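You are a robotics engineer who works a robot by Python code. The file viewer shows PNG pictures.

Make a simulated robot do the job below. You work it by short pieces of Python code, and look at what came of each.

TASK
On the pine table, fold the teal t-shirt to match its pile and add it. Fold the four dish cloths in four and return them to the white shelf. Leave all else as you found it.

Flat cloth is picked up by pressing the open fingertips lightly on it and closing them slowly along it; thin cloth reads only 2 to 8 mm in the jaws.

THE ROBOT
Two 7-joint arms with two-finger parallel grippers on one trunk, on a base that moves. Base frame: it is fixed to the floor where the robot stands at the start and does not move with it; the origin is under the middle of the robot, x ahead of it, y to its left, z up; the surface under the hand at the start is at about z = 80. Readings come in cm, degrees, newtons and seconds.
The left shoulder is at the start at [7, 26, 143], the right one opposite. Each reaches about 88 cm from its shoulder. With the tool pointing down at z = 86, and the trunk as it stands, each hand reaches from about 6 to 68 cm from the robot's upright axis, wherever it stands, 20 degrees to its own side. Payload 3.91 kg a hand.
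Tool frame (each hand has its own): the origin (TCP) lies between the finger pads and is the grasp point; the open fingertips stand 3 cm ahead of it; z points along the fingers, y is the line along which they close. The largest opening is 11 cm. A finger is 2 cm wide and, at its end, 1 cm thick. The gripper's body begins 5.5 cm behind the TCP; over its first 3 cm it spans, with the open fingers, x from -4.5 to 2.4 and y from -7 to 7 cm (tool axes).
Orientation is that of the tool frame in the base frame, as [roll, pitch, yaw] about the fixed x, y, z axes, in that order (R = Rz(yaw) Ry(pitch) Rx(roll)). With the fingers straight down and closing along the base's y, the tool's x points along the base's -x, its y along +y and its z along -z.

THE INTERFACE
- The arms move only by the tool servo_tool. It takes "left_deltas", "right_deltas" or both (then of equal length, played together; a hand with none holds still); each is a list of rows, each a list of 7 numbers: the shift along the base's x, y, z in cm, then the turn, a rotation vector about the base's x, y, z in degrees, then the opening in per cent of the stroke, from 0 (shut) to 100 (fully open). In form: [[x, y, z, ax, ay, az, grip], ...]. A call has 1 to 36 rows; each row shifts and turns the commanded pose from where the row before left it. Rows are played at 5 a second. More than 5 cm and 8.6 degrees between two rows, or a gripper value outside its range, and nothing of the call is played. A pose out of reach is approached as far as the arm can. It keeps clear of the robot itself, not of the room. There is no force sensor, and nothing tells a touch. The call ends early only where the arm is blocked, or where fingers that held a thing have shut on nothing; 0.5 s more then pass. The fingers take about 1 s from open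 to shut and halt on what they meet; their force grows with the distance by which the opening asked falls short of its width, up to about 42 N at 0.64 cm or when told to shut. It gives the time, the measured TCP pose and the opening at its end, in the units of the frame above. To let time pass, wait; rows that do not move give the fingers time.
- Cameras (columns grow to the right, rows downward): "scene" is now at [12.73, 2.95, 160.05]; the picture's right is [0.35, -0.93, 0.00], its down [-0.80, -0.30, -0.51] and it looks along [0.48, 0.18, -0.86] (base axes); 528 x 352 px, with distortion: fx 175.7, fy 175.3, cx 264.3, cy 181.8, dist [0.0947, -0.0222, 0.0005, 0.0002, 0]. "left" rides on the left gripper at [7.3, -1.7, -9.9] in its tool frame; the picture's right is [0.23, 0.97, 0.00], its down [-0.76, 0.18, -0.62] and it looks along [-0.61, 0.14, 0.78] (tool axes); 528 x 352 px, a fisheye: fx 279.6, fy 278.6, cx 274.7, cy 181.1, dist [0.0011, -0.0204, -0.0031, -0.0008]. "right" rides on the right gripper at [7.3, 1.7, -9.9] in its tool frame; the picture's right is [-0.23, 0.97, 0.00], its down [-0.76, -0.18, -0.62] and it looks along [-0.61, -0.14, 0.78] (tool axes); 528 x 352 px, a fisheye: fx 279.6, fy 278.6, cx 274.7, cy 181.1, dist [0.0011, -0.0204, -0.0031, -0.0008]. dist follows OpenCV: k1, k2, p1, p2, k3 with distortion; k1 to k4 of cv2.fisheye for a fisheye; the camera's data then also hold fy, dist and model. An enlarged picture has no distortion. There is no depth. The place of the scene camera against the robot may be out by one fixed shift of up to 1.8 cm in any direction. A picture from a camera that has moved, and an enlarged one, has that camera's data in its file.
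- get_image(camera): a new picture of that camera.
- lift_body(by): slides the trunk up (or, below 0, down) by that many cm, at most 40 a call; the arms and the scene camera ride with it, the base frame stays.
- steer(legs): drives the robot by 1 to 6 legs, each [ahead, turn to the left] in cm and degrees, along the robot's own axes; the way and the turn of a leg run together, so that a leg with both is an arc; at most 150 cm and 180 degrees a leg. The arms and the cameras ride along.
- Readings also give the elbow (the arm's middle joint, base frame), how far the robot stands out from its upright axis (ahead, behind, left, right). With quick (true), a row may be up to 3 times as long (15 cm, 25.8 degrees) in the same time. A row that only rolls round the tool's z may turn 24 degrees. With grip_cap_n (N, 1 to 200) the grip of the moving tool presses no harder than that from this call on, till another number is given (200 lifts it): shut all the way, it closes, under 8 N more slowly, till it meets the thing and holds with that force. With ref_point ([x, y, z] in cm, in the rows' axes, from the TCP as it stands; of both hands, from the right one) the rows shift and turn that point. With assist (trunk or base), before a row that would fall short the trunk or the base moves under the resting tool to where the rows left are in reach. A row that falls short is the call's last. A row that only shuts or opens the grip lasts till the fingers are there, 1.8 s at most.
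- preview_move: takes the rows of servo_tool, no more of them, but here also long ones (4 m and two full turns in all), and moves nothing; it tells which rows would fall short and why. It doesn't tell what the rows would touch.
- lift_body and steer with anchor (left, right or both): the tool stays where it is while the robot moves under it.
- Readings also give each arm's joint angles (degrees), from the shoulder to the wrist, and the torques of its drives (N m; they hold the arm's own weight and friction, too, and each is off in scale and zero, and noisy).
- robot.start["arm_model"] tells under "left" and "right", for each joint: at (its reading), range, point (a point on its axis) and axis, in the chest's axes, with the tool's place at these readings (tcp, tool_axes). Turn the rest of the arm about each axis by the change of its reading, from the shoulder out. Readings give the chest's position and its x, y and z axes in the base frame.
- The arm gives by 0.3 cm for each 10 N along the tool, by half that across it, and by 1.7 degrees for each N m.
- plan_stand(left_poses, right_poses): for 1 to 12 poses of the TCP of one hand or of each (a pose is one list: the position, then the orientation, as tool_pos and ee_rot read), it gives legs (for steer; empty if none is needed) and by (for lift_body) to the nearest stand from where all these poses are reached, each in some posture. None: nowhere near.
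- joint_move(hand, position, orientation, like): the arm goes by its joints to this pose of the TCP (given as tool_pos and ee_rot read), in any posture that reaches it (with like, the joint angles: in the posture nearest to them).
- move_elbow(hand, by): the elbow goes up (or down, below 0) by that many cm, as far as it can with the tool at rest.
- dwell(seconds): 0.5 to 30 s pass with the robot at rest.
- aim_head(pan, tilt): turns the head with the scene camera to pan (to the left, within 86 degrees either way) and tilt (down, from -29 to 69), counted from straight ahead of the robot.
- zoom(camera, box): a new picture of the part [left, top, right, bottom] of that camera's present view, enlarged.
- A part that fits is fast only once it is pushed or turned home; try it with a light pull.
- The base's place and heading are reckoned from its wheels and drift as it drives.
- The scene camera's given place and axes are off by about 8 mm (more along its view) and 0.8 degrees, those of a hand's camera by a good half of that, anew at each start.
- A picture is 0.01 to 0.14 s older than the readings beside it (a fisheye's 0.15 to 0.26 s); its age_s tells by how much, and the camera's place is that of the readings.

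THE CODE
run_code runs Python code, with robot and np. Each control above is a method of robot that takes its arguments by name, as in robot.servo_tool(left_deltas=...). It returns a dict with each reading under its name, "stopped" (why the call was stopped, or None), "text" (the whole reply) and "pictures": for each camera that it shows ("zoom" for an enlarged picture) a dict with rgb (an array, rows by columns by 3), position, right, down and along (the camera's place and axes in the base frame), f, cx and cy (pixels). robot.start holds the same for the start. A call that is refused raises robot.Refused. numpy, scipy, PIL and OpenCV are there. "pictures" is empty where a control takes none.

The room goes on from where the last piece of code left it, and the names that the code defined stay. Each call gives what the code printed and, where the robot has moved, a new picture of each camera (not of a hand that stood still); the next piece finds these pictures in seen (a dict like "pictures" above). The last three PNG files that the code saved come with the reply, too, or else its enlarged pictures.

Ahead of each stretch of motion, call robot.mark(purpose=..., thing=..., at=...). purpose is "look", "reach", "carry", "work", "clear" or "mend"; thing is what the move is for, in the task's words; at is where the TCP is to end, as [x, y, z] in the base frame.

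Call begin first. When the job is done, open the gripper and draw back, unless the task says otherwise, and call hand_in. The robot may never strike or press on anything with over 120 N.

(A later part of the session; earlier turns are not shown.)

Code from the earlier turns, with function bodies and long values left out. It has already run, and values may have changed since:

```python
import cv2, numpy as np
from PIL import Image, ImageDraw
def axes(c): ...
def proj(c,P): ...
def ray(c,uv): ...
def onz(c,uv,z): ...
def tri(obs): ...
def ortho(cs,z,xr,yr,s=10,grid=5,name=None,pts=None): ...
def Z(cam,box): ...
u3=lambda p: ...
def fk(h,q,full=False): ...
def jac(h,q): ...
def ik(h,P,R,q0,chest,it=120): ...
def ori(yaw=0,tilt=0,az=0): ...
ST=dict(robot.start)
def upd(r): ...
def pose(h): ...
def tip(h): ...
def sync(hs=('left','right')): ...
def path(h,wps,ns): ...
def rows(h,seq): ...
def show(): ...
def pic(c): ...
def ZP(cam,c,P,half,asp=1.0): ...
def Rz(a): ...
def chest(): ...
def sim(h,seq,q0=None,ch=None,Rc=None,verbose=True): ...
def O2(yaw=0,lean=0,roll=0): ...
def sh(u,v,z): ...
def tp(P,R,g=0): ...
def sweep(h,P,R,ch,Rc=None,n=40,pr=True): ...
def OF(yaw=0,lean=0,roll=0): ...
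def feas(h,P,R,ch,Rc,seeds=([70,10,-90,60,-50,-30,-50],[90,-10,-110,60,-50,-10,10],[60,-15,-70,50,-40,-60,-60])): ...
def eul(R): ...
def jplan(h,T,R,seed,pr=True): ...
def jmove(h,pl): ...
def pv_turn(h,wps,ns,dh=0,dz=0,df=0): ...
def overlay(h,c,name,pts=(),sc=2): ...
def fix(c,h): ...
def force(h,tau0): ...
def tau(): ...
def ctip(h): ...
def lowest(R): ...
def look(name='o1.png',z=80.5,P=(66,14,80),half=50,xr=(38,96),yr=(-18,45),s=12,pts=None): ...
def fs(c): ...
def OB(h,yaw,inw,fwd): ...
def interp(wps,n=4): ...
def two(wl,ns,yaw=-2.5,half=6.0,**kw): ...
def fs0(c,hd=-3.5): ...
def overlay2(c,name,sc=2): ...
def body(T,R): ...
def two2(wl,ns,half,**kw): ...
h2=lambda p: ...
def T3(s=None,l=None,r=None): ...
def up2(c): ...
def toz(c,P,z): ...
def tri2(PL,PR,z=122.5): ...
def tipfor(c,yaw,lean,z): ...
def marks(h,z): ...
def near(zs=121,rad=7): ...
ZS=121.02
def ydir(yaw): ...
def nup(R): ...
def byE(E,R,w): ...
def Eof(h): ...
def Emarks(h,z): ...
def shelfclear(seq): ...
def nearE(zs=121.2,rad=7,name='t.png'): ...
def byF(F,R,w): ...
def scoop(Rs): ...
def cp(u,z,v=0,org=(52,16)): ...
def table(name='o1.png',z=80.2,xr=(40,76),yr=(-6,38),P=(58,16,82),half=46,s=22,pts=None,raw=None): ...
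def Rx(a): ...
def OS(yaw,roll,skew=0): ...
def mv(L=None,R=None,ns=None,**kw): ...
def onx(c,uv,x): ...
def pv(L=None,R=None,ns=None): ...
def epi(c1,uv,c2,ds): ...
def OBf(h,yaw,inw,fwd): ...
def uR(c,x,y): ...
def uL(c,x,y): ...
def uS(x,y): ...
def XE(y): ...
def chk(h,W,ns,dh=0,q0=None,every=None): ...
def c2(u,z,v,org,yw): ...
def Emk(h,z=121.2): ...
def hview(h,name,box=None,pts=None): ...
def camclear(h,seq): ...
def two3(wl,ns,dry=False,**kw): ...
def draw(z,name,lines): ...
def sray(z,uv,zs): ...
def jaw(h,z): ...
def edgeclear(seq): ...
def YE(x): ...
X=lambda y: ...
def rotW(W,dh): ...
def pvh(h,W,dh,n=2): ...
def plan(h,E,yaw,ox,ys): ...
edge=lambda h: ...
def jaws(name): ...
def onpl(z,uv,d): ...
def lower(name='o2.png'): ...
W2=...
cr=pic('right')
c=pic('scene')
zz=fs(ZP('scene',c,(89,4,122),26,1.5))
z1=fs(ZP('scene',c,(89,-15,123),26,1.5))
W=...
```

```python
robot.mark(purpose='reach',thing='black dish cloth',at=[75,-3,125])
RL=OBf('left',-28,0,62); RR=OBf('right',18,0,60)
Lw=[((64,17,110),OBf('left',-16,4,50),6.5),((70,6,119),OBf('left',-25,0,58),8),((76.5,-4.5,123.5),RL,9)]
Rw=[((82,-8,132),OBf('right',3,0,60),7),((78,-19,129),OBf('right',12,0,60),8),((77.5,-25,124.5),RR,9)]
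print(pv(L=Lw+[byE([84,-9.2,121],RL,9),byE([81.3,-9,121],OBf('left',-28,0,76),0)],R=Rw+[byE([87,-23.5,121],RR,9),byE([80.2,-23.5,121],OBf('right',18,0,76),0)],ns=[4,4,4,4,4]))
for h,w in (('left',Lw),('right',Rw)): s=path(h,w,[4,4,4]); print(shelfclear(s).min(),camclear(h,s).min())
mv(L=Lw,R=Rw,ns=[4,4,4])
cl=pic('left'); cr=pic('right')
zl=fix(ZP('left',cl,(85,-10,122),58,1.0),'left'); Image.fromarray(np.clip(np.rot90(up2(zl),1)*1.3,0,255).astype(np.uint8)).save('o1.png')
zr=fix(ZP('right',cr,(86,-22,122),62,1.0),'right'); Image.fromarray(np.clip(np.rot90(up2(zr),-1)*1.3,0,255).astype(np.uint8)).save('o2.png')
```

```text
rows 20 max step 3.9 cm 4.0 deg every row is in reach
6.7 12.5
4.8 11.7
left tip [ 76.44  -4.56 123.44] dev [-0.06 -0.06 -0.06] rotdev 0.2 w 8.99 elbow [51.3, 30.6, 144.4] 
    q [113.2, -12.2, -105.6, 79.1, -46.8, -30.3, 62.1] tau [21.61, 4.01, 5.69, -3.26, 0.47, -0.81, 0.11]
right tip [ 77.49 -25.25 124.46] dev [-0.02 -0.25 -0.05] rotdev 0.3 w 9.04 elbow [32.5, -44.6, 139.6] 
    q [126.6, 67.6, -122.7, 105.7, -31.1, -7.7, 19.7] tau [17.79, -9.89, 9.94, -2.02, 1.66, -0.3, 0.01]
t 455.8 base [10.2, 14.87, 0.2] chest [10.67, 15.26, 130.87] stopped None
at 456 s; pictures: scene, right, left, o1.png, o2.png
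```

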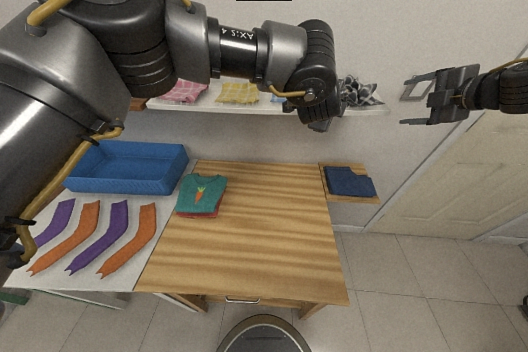

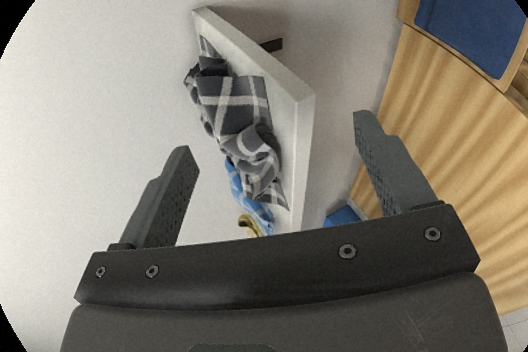

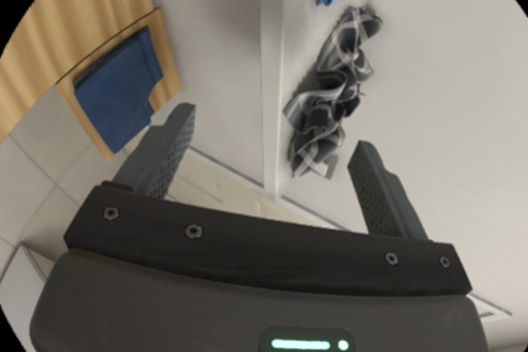

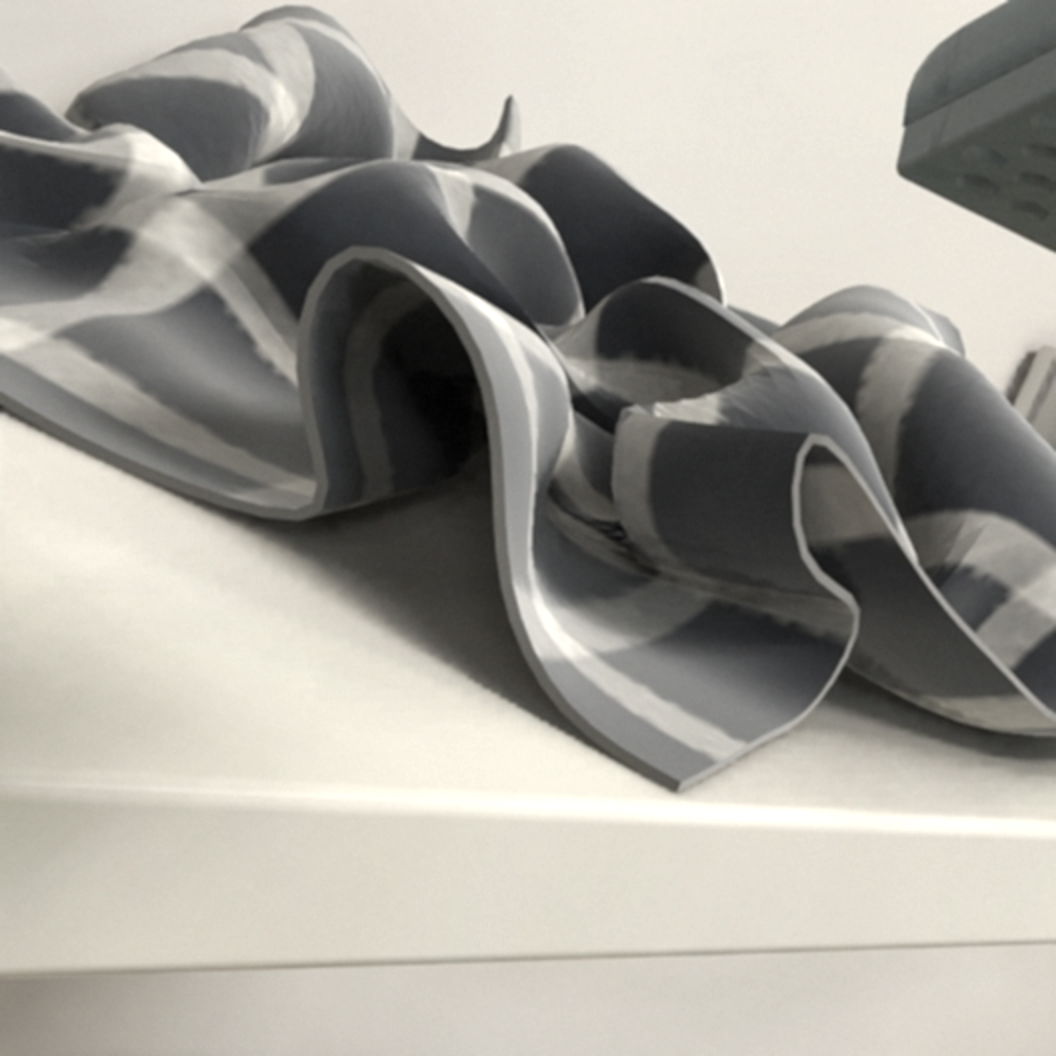

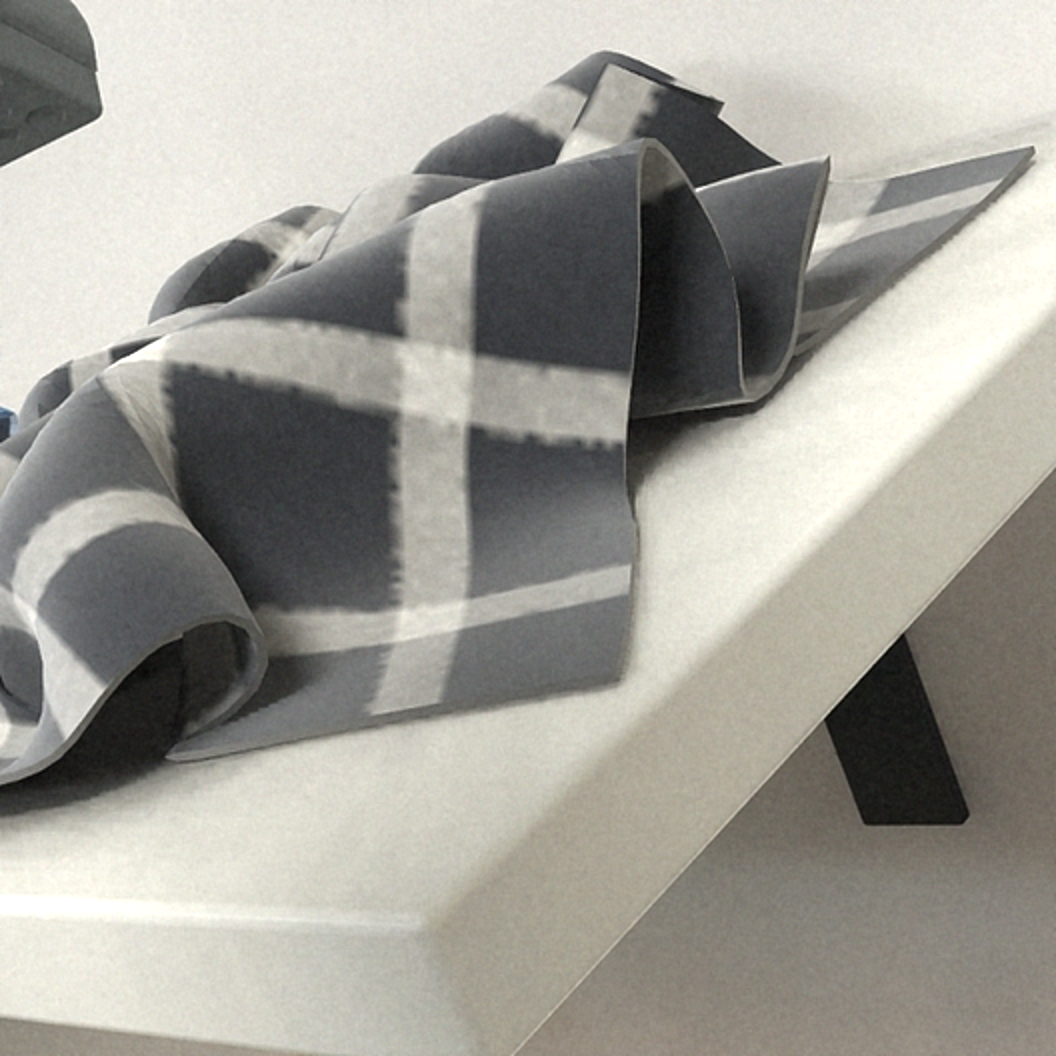

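```python
print('FL',onz(zl,uL(zl,680,790),121.15).round(2),tri([(zl,uL(zl,680,790)),(z1,uS(320,513))]))
print('Lbend',tri([(zl,uL(zl,530,650)),(z1,uS(282,460))]),'ridge',tri([(zl,uL(zl,360,250)),(z1,uS(260,285))]))
print('Fbend',tri([(zl,uL(zl,858,615)),(z1,uS(490,430))]),'pleat',tri([(zl,uL(zl,820,440)),(z1,uS(450,340))]))
print('FR',onz(zr,uR(zr,620,682),121.15).round(2),tri([(zr,uR(zr,620,682)),(z1,uS(937,456))]))
print('shelf corner',onz(zr,uR(zr,425,920),121.0).round(2),tri([(zr,uR(zr,425,920)),(z1,uS(1018,542))]),'end',onz(zr,uR(zr,900,490),121).round(2))
print('Rpleat',tri([(zr,uR(zr,262,650)),(z1,uS(815,412))]))
for p in [(635,560),(440,712),(250,750),(440,610)]: print(p,onz(zr,uR(zr,*p),121.15).round(1))
for p in [(560,700),(740,755),(620,680)]: print(p,onz(zl,uL(zl,*p),121.15).round(1))
print([onz(zl,uL(zl,*p),119.0)[0].round(2) for p in [(50,973),(1000,941)]],[onz(zl,uL(zl,*p),121.0)[0].round(2) for p in [(50,785),(1000,828)]])
```

```text
FL [[ 81.27  -8.59 121.15]] (array([ 80.57,  -7.72, 121.44]), [0.08, 0.08])
Lbend (array([ 82.25,  -7.13, 121.92]), [0.1, 0.1]) ridge (array([ 85.66,  -6.75, 124.4 ]), [0.03, 0.03])
Fbend (array([ 82.46, -11.84, 122.58]), [0.12, 0.12]) pleat (array([ 82.79, -10.38, 124.39]), [0.03, 0.03])
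FR [[ 83.78 -24.88 121.15]] (array([ 84.82, -24.16, 120.69]), [0.06, 0.06])
shelf corner [[ 80.  -24.9 121. ]] (array([ 80.65, -24.3 , 120.6 ]), [0.05, 0.05]) end [[ 87.67 -25.99 121.  ]]
Rpleat (array([ 84.29, -20.39, 121.93]), [0.13, 0.13])
(635, 560) [[ 86.6 -23.6 121.2]]
(440, 712) [[ 83.5 -23.  121.2]]
(250, 750) [[ 83.1 -20.7 121.2]]
(440, 610) [[ 86.1 -21.4 121.2]]
(560, 700) [[ 83.1  -8.6 121.2]]
(740, 755) [[ 82.  -10.3 121.2]]
(620, 680) [[ 83.6 -10.  121.2]]
[array([ 82.05,  -3.34, 119.  ]), array([ 81.26, -15.84, 119.  ])] [array([ 81.49,  -2.33, 121.  ]), array([ 80.74, -13.6 , 121.  ])]
at 456 s; pictures: none, as the robot has not moved
```

```python
robot.mark(purpose='reach',thing='black dish cloth',at=[78.5,-7.5,119.5])
RL=OBf('left',-26,0,60); RR=OBf('right',22,0,60); RL2=OBf('left',-24,0,76); RR2=OBf('right',20,0,76)
EL=np.array([83.8,-9.2,ZS]); ER=np.array([86.4,-22.5,ZS])
Lw=[byE([81.3,-7.9,124.3],RL,9),byE(EL+[-0.15,0.1,1.7],RL,9)]
Rw=[byE([82.8,-24,124.3],RR,9),byE(ER+[-0.1,0,1.9],RR,9)]
for h,w in (('left',Lw),('right',Rw)): s=path(h,w,[3,3]); print(shelfclear(s))
mv(L=Lw,R=Rw,ns=[3,3])
zl=hview('left','o1.png',pts=np.vstack([Emk('left'),edge('left')])); zr=hview('right','o2.png',pts=np.vstack([Emk('right'),edge('right')]))
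```

```text
[5.5 4.2 3.3 2.6 2.1 1.7]
[3.7 2.7 2.3 2.3 2.1 1.7]
left tip [ 81.61  -8.11 118.86] dev [-0.02  0.    0.04] rotdev 0.0 w 8.99 elbow [50.8, 25.0, 139.0] 
    q [105.4, -21.3, -109.9, 55.9, -40.7, -22.8, 52.6] tau [23.29, 2.87, 4.92, -3.98, 0.72, -0.55, 0.13]
right tip [ 84.16 -23.52 119.03] dev [-0.05 -0.17  0.01] rotdev 0.1 w 9.04 elbow [38.8, -41.7, 137.5] 
    q [111.6, 59.0, -119.0, 91.1, -20.7, -1.9, 13.5] tau [22.35, -4.98, 9.68, -1.72, 1.69, -0.26, -0.03]
t 458.2 base [10.2, 14.87, 0.2] chest [10.66, 15.23, 130.9] stopped None
at 458 s; pictures: scene, right, left, o1.png, o2.png
```

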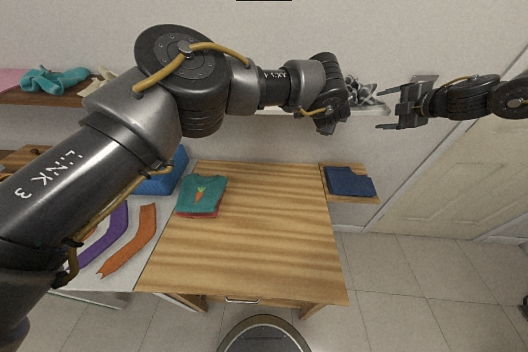

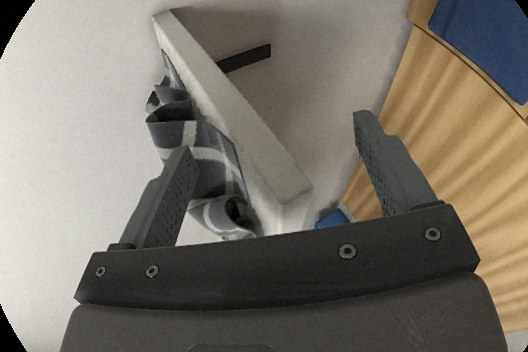

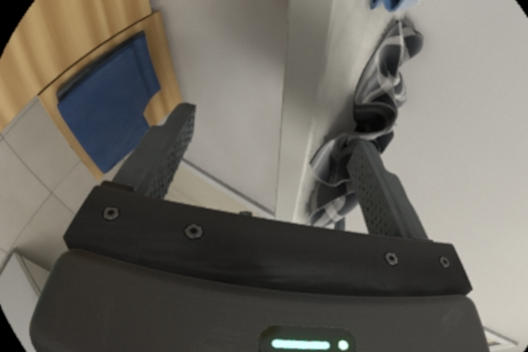

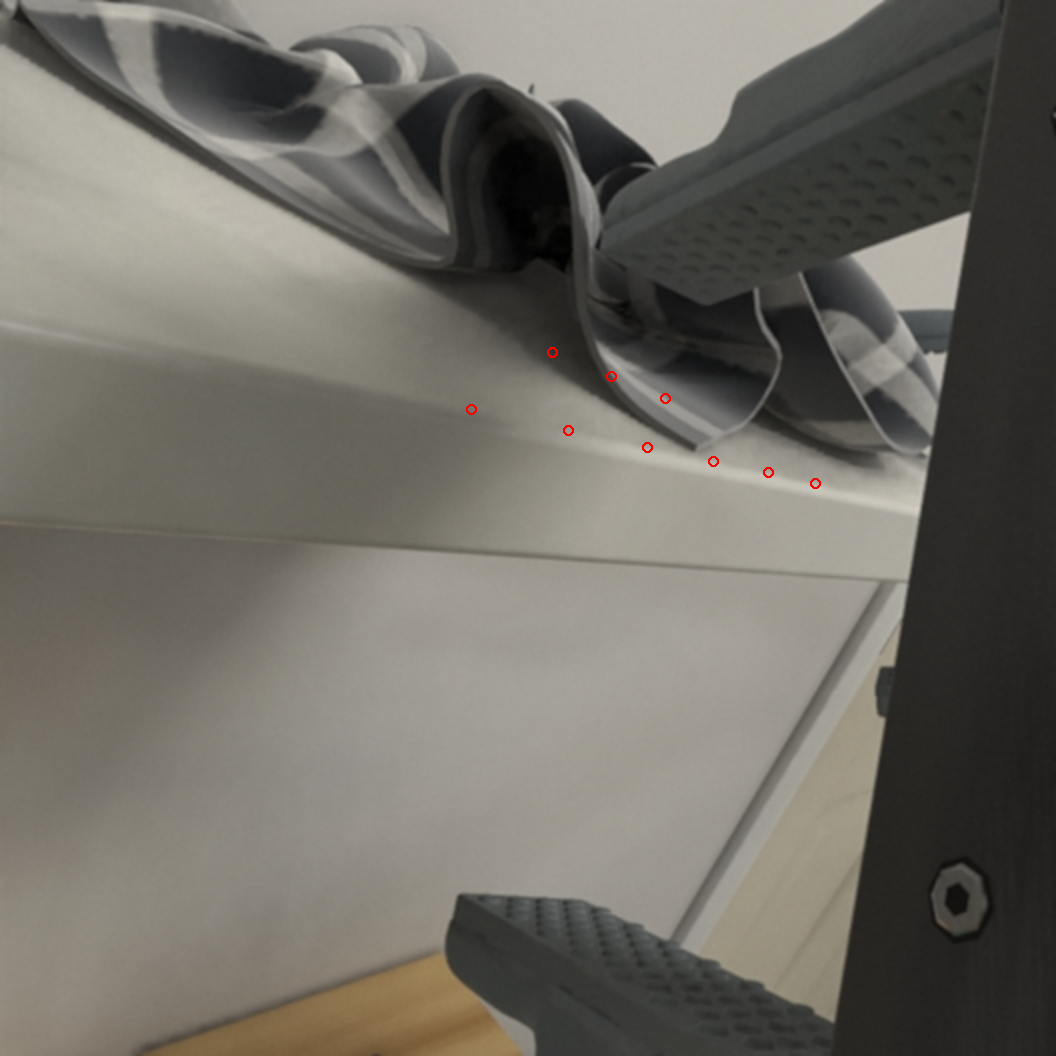

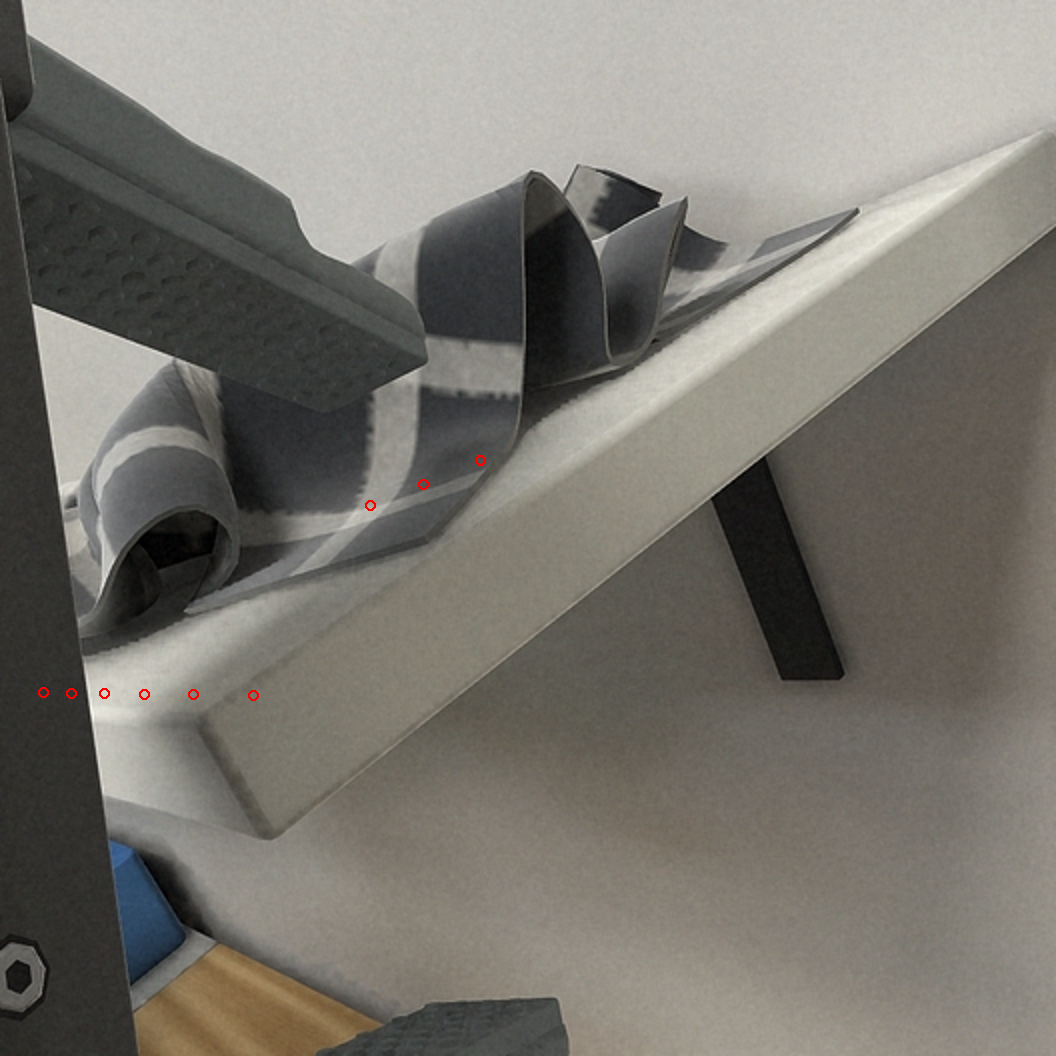

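```python
robot.mark(purpose='reach',thing='black dish cloth',at=[78.5,-7.8,119.5])
pz=np.array([0,0,-0.15]); EL=np.array([83.7,-9.2,ZS])
Lw=[byE(EL+pz,RL,9),byE(EL+pz,RL,9),byE([XE(-8.8)+0.35,-8.8,ZS-0.12],RL2,5)]
Rw=[byE(ER+pz,RR,9),byE(ER+pz,RR,9),byE([XE(-22.6)+0.35,-22.6,ZS-0.12],RR2,5)]
mv(L=Lw,R=Rw,ns=[3,1,7]); print(Eof('left'),Eof('right'))
zl=hview('left','o1.png'); zr=hview('right','o2.png')
c=pic('scene'); z1=fs(ZP('scene',c,(83,-15,121),22,1.5)); Image.fromarray(up2(z1)).save('o3.png')
```

```text
left tip [ 81.14  -8.54 118.7 ] dev [-0.05  0.01  0.21] rotdev 0.4 w 5.01 elbow [52.2, 26.7, 135.4] 
    q [99.4, -18.6, -111.7, 65.4, -27.0, -47.3, 47.5] tau [20.06, 1.6, 5.06, -2.21, 0.31, 0.11, -0.02]
right tip [ 80.31 -22.95 118.72] dev [-0.04 -0.15  0.23] rotdev 0.3 w 5.04 elbow [34.3, -44.9, 132.7] 
    q [101.2, 68.7, -117.2, 104.6, 3.1, -14.9, 3.5] tau [16.19, -2.24, 8.36, -0.39, 1.21, -0.05, -0.03]
t 460.8 base [10.19, 14.87, 0.2] chest [10.58, 15.25, 130.88] stopped None
[ 81.67  -8.78 121.14] [ 80.87 -22.75 121.17]
at 461 s; pictures: scene, right, left, o1.png, o2.png, o3.png
```

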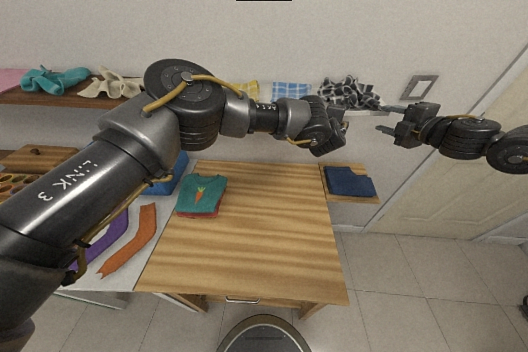

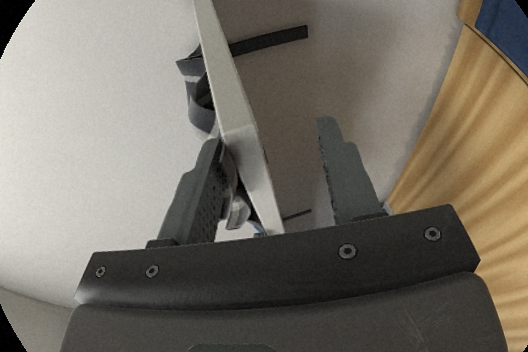

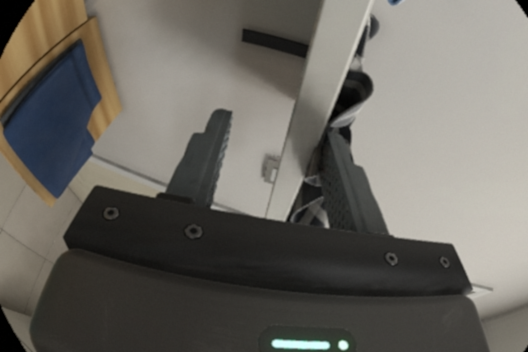

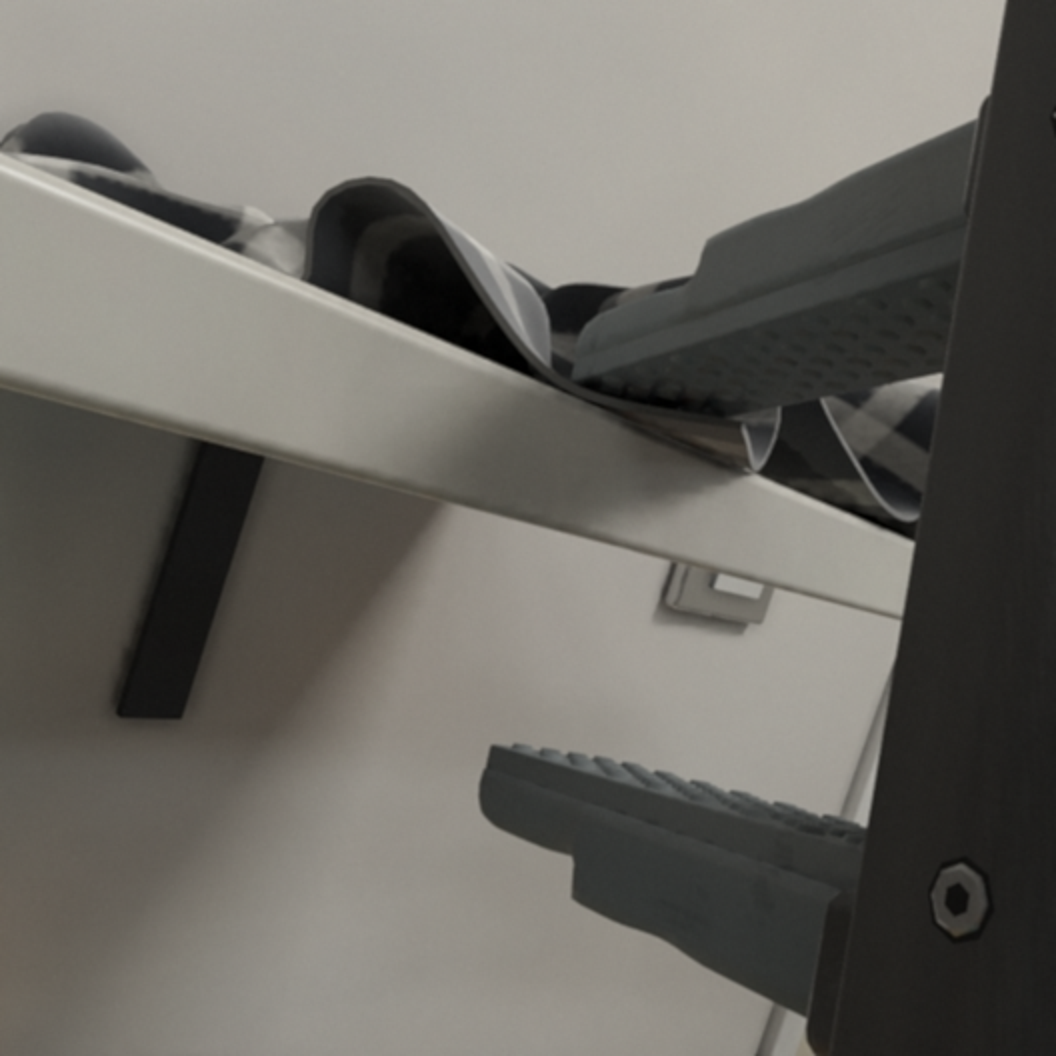

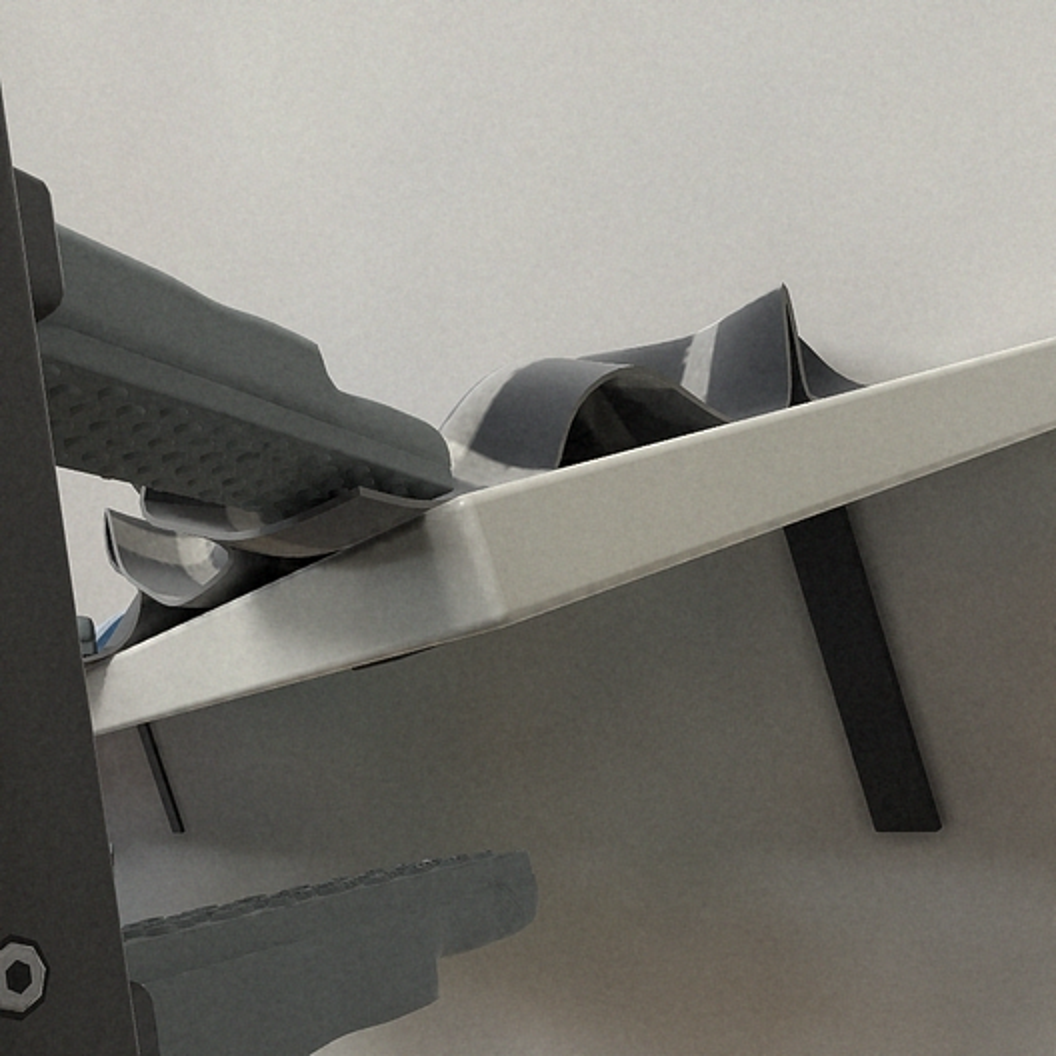

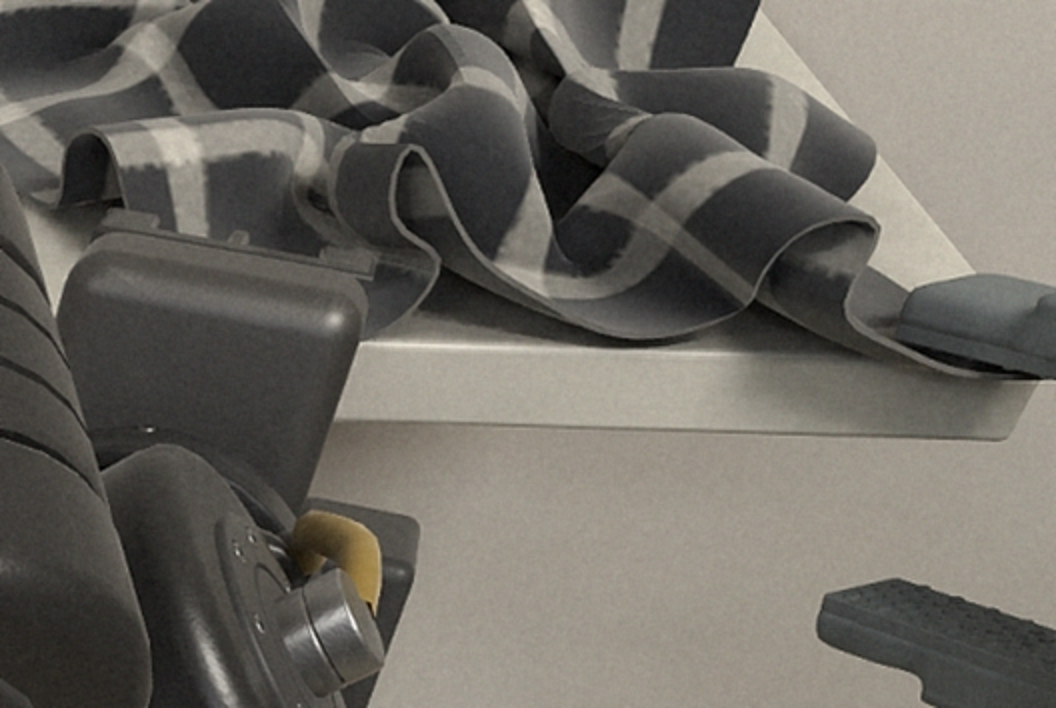

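```python
robot.mark(purpose='reach',thing='black dish cloth',at=[78.4,-7.6,122])
Lw=[byE([XE(-8.8)-0.3,-8.7,ZS+0.08],RL2,2.6),byE([XE(-8.8)-0.45,-8.65,ZS+0.3],RL2,0),(None,None,0)]
Rw=[byE([XE(-22.6)-0.35,-22.65,ZS+0.08],RR2,2.6),byE([XE(-22.6)-0.5,-22.7,ZS+0.3],RR2,0),(None,None,0)]
mv(L=Lw,R=Rw,ns=[3,3,2],quiet=True); print(ST['left_width'],ST['right_width'])
jaws('o1.png')
assert 0.12<ST['left_width']<0.25 and 0.12<ST['right_width']<0.25
robot.mark(purpose='carry',thing='black dish cloth',at=[53,11,113])
Lw=[((75.5,-8.5,125),OBf('left',-12,14,68),0),((66.5,-7.5,126),OBf('left',-10,20,58),0),((60,0.5,120),OBf('left',-6,20,36),0),(c2(0,110,12,(53,-0.8),-3),OBf('left',-3,18,6),0)]
Rw=[((74.8,-23,125),OBf('right',4,14,66),0),((66,-23.3,126),OBf('right',0,15,54),0),((59,-20.5,120),OBf('right',-2,18,32),0),(c2(0,110,-12,(53,-0.8),-3),OBf('right',-3,18,6),0)]
t=pv(L=Lw,R=Rw,ns=[3,4,5,6]); print(t); assert 'every row' in t
mv(L=Lw,R=Rw,ns=[3,4,5,6])
c=pic('scene'); z1=fs(ZP('scene',c,(53,-1,98),58,1.5)); Image.fromarray(up2(z1)).save('o2.png')
```

```text
0.18 0.19
rows 18 max step 2.7 cm 5.0 deg every row is in reach
left tip [ 53.65  11.1  109.95] dev [ 0.   -0.08 -0.05] rotdev 0.4 w 0.18 elbow [54.4, 43.7, 139.5] 
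    q [103.3, 7.9, -91.4, 115.2, -68.8, 1.3, 105.3] tau [20.65, 1.17, 6.09, -1.46, 0.32, 0.0, 0.15]
right tip [ 52.41 -12.92 110.01] dev [ 0.03 -0.16  0.  ] rotdev 0.4 w 0.19 elbow [36.6, -42.1, 141.2] 
    q [123.0, 60.2, -117.8, 134.1, -60.4, 10.9, 77.3] tau [16.56, -5.78, 7.57, -1.64, 0.71, -0.12, 0.01]
t 468.0 base [10.2, 14.87, 0.2] chest [10.65, 15.19, 130.82] stopped None
at 469 s; pictures: scene, right, left, o1.png, o2.png
```

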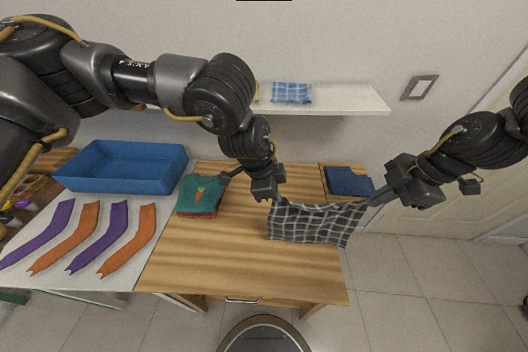

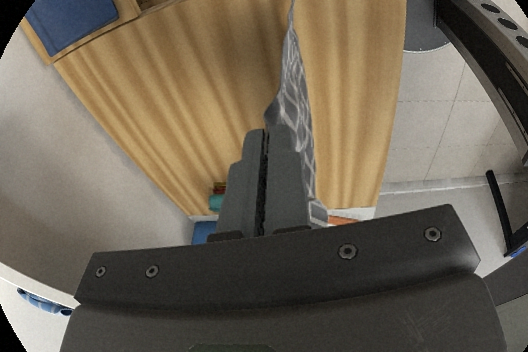

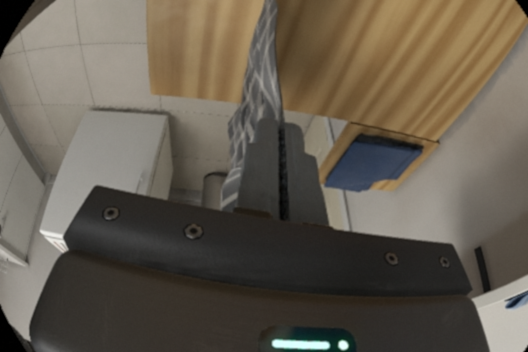

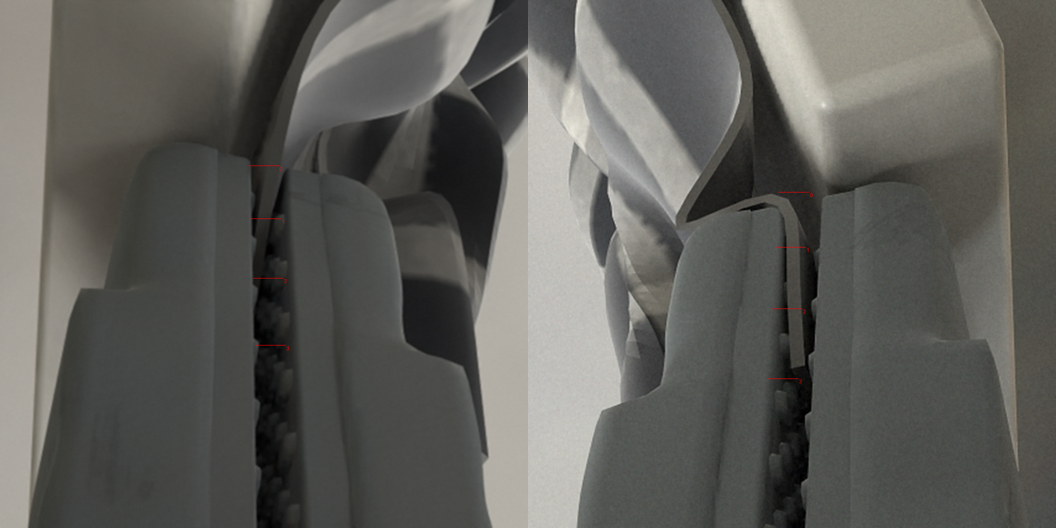

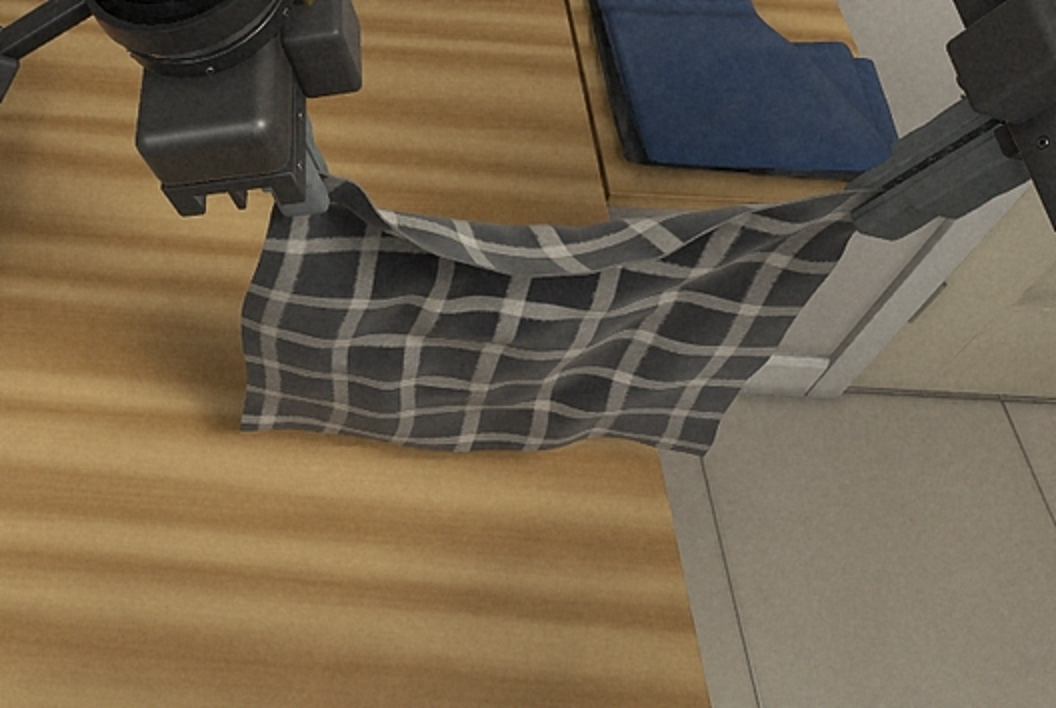

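```python
C0=(tip('left')+tip('right'))/2
top=[(330,175),(358,185),(385,225),(430,255),(480,270),(540,277),(610,270),(670,255),(740,213),(800,200),(850,191),(880,190)]
for dm in (2,3,4):
    P=np.array([onpl(z1,uS(*uv),0.3-dm*np.sin(np.pi*i/11)**1.5) for i,uv in enumerate(top)])
    print(dm,np.linalg.norm(np.diff(P,axis=0),axis=1).sum().round(2),np.linalg.norm(P[0]-P[-1]).round(2),P[5].round(1))
for uv in [(241,430),(703,456),(470,451)]: print(onz(z1,uS(*uv),84.6)[0].round(1))
print(C0); jaws('o1.png')
```

```text
2 26.08 22.49 [ 51.5   1.3 107.2]
3 25.66 22.49 [ 50.5   1.8 108.7]
4 25.78 22.49 [ 49.6   2.3 110.2]
[54.8 14.  84.6]
[ 53.3 -13.6  84.6]
[53.6  0.3 84.6]
[ 53.03  -0.91 109.98]
at 471 s; pictures: o1.png
```

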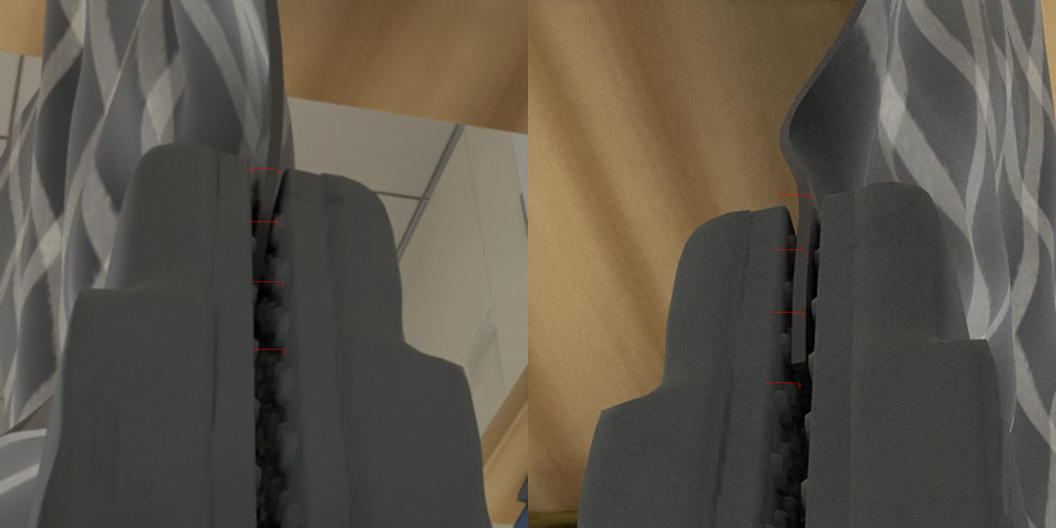

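```python
robot.mark(purpose='work',thing='black dish cloth',at=[65,11.5,95])
org=(51,-1.1); yw=-3
W=[(c2(-0.5,106.6,0,org,yw),yw,18,2,0,12.8),(c2(1.8,104.4,0,org,yw),yw,18,-2,0,12.9),(c2(6.2,100.6,0,org,yw),yw,18,-5,0,12.9),(c2(14.4,92.2,0,org,yw),yw,18,-5,0,12.9)]
two3(W,[4,2,4,6])
zS=table(z=80.2,xr=(42,76),yr=(-22,20),P=(58,-2,83),half=44,s=22,name='o1.png',raw='o3.png'); lower()
```

```text
left tip [66.07 11.   92.15] dev [ 0.02 -0.02 -0.05] rotdev 0.1 w 0.18 elbow [55.2, 38.3, 127.5] 
    q [86.2, -0.4, -108.3, 65.9, -57.1, 15.8, 67.4] tau [24.71, 0.81, 4.9, -1.11, 0.02, 0.32, 0.14]
right tip [ 64.76 -14.85  92.17] dev [ 0.06 -0.12 -0.03] rotdev 0.2 w 0.19 elbow [47.8, -33.9, 132.0] 
    q [95.3, 42.0, -124.1, 87.7, -48.4, 20.4, 52.3] tau [24.01, 0.49, 7.04, -1.51, 0.18, 0.04, 0.0]
t 475.0 base [10.2, 14.87, 0.2] chest [10.64, 15.23, 130.96] stopped None
at 475 s; pictures: scene, right, left, o1.png, o3.png, o2.png
```

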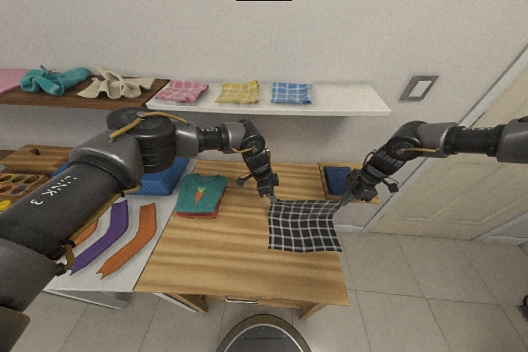

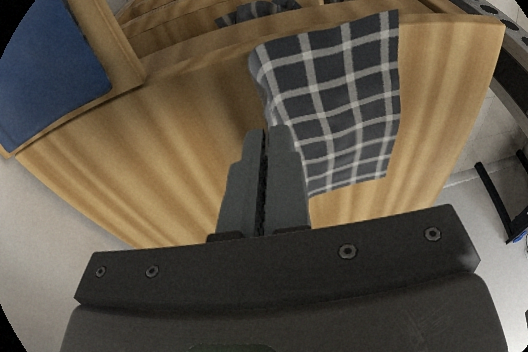

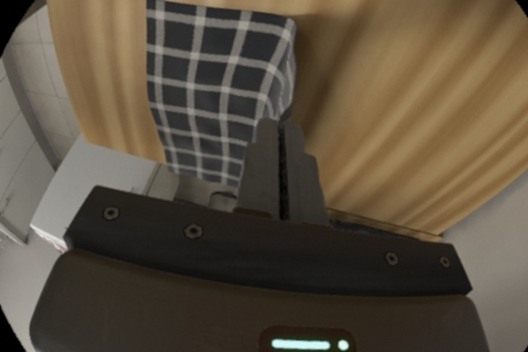

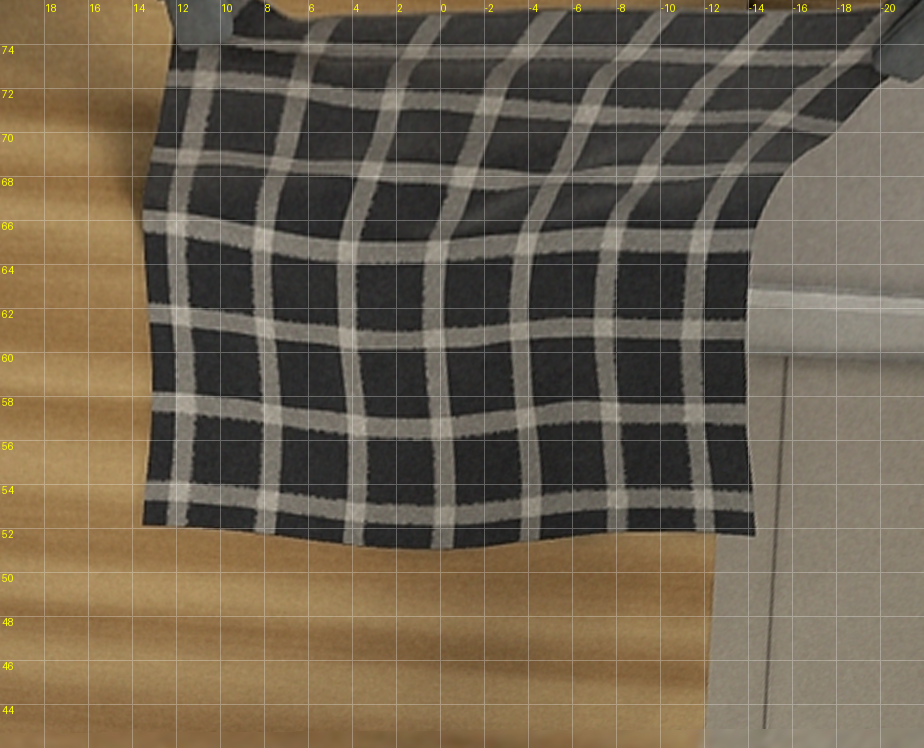

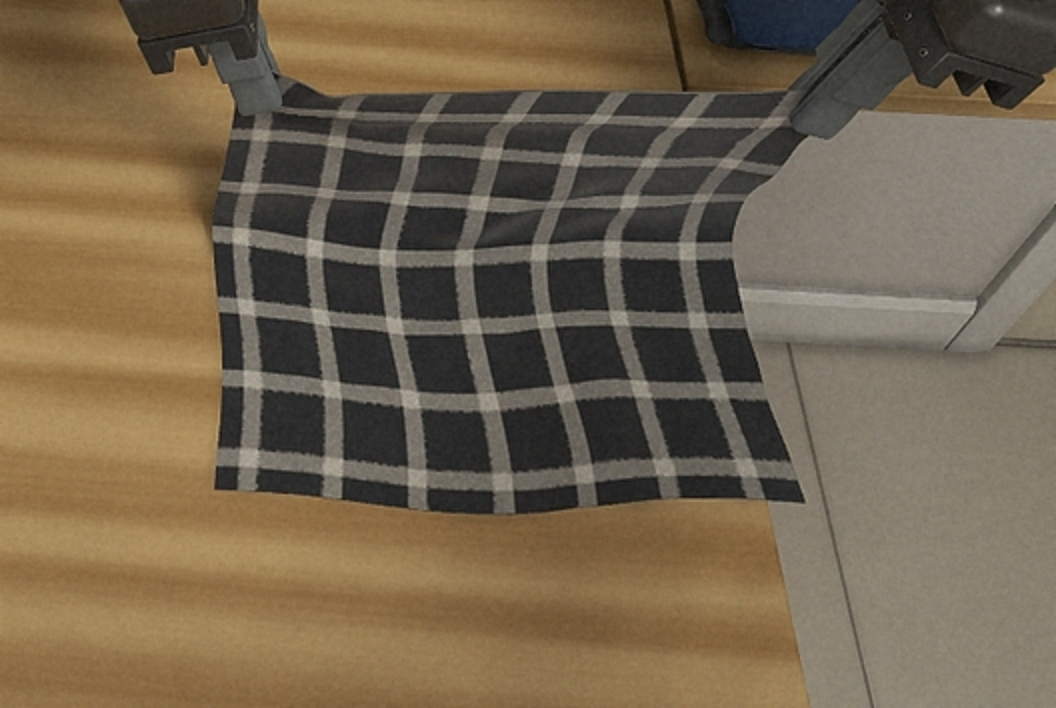

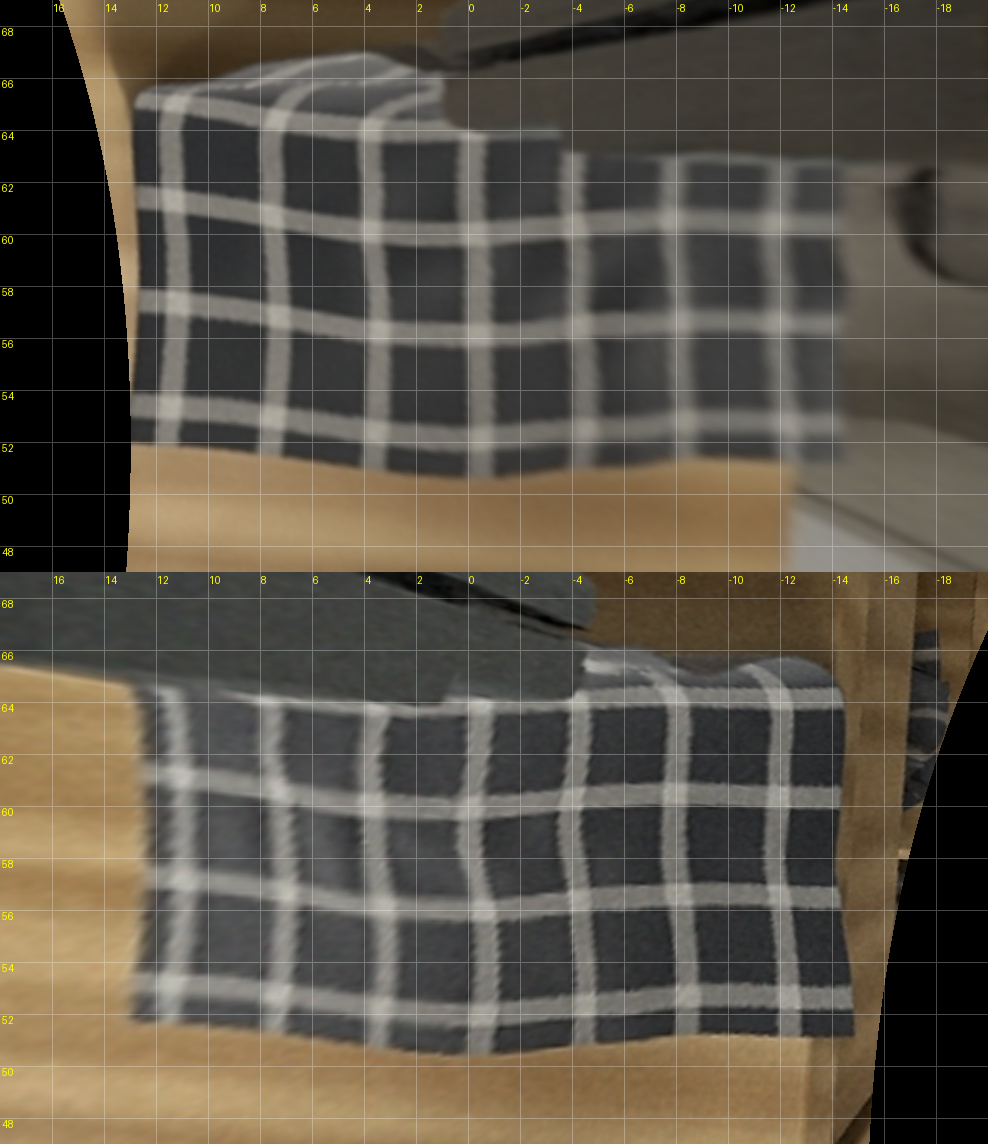

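```python
robot.mark(purpose='work',thing='black dish cloth',at=[52.5,12.6,84])
org=(51.55,-0.8); yw=-1.4
W=[(c2(9.0,90.5,-0.2,org,yw),-2,18,14,0,12.9),(c2(5.3,86.3,0,org,yw),yw,17,30,0,12.9),(c2(2.5,81.9,0,org,yw),yw,14,39,0,12.9)]
print(two3(W,[4,4,4],dry=True))
two3(W,[4,4,4])
zS=table(z=80.3,xr=(44,74),yr=(-22,20),P=(58,-2,82),half=40,s=24,raw='o2.png')
```

```text
rows 12 max step 1.7 cm 4.8 deg every row is in reach
left tip [54.27 12.08 81.86] dev [-0.09  0.04 -0.04] rotdev 0.1 w 0.18 elbow [52.2, 38.3, 115.9] 
    q [69.1, -0.9, -123.3, 104.4, -47.2, -68.2, 85.5] tau [17.91, -0.89, 4.37, 1.28, -0.01, -0.68, 0.1]
right tip [ 53.76 -13.85  81.81] dev [ 0.03 -0.1  -0.08] rotdev 0.2 w 0.19 elbow [34.6, -42.1, 117.8] 
    q [56.2, 60.0, -122.9, 119.6, 21.1, -43.9, -0.6] tau [13.68, 8.23, 4.23, 2.32, 1.09, -0.06, -0.06]
t 478.7 base [10.2, 14.87, 0.2] chest [10.67, 15.23, 130.93] stopped None
at 479 s; pictures: scene, right, left, o1.png, o2.png
```

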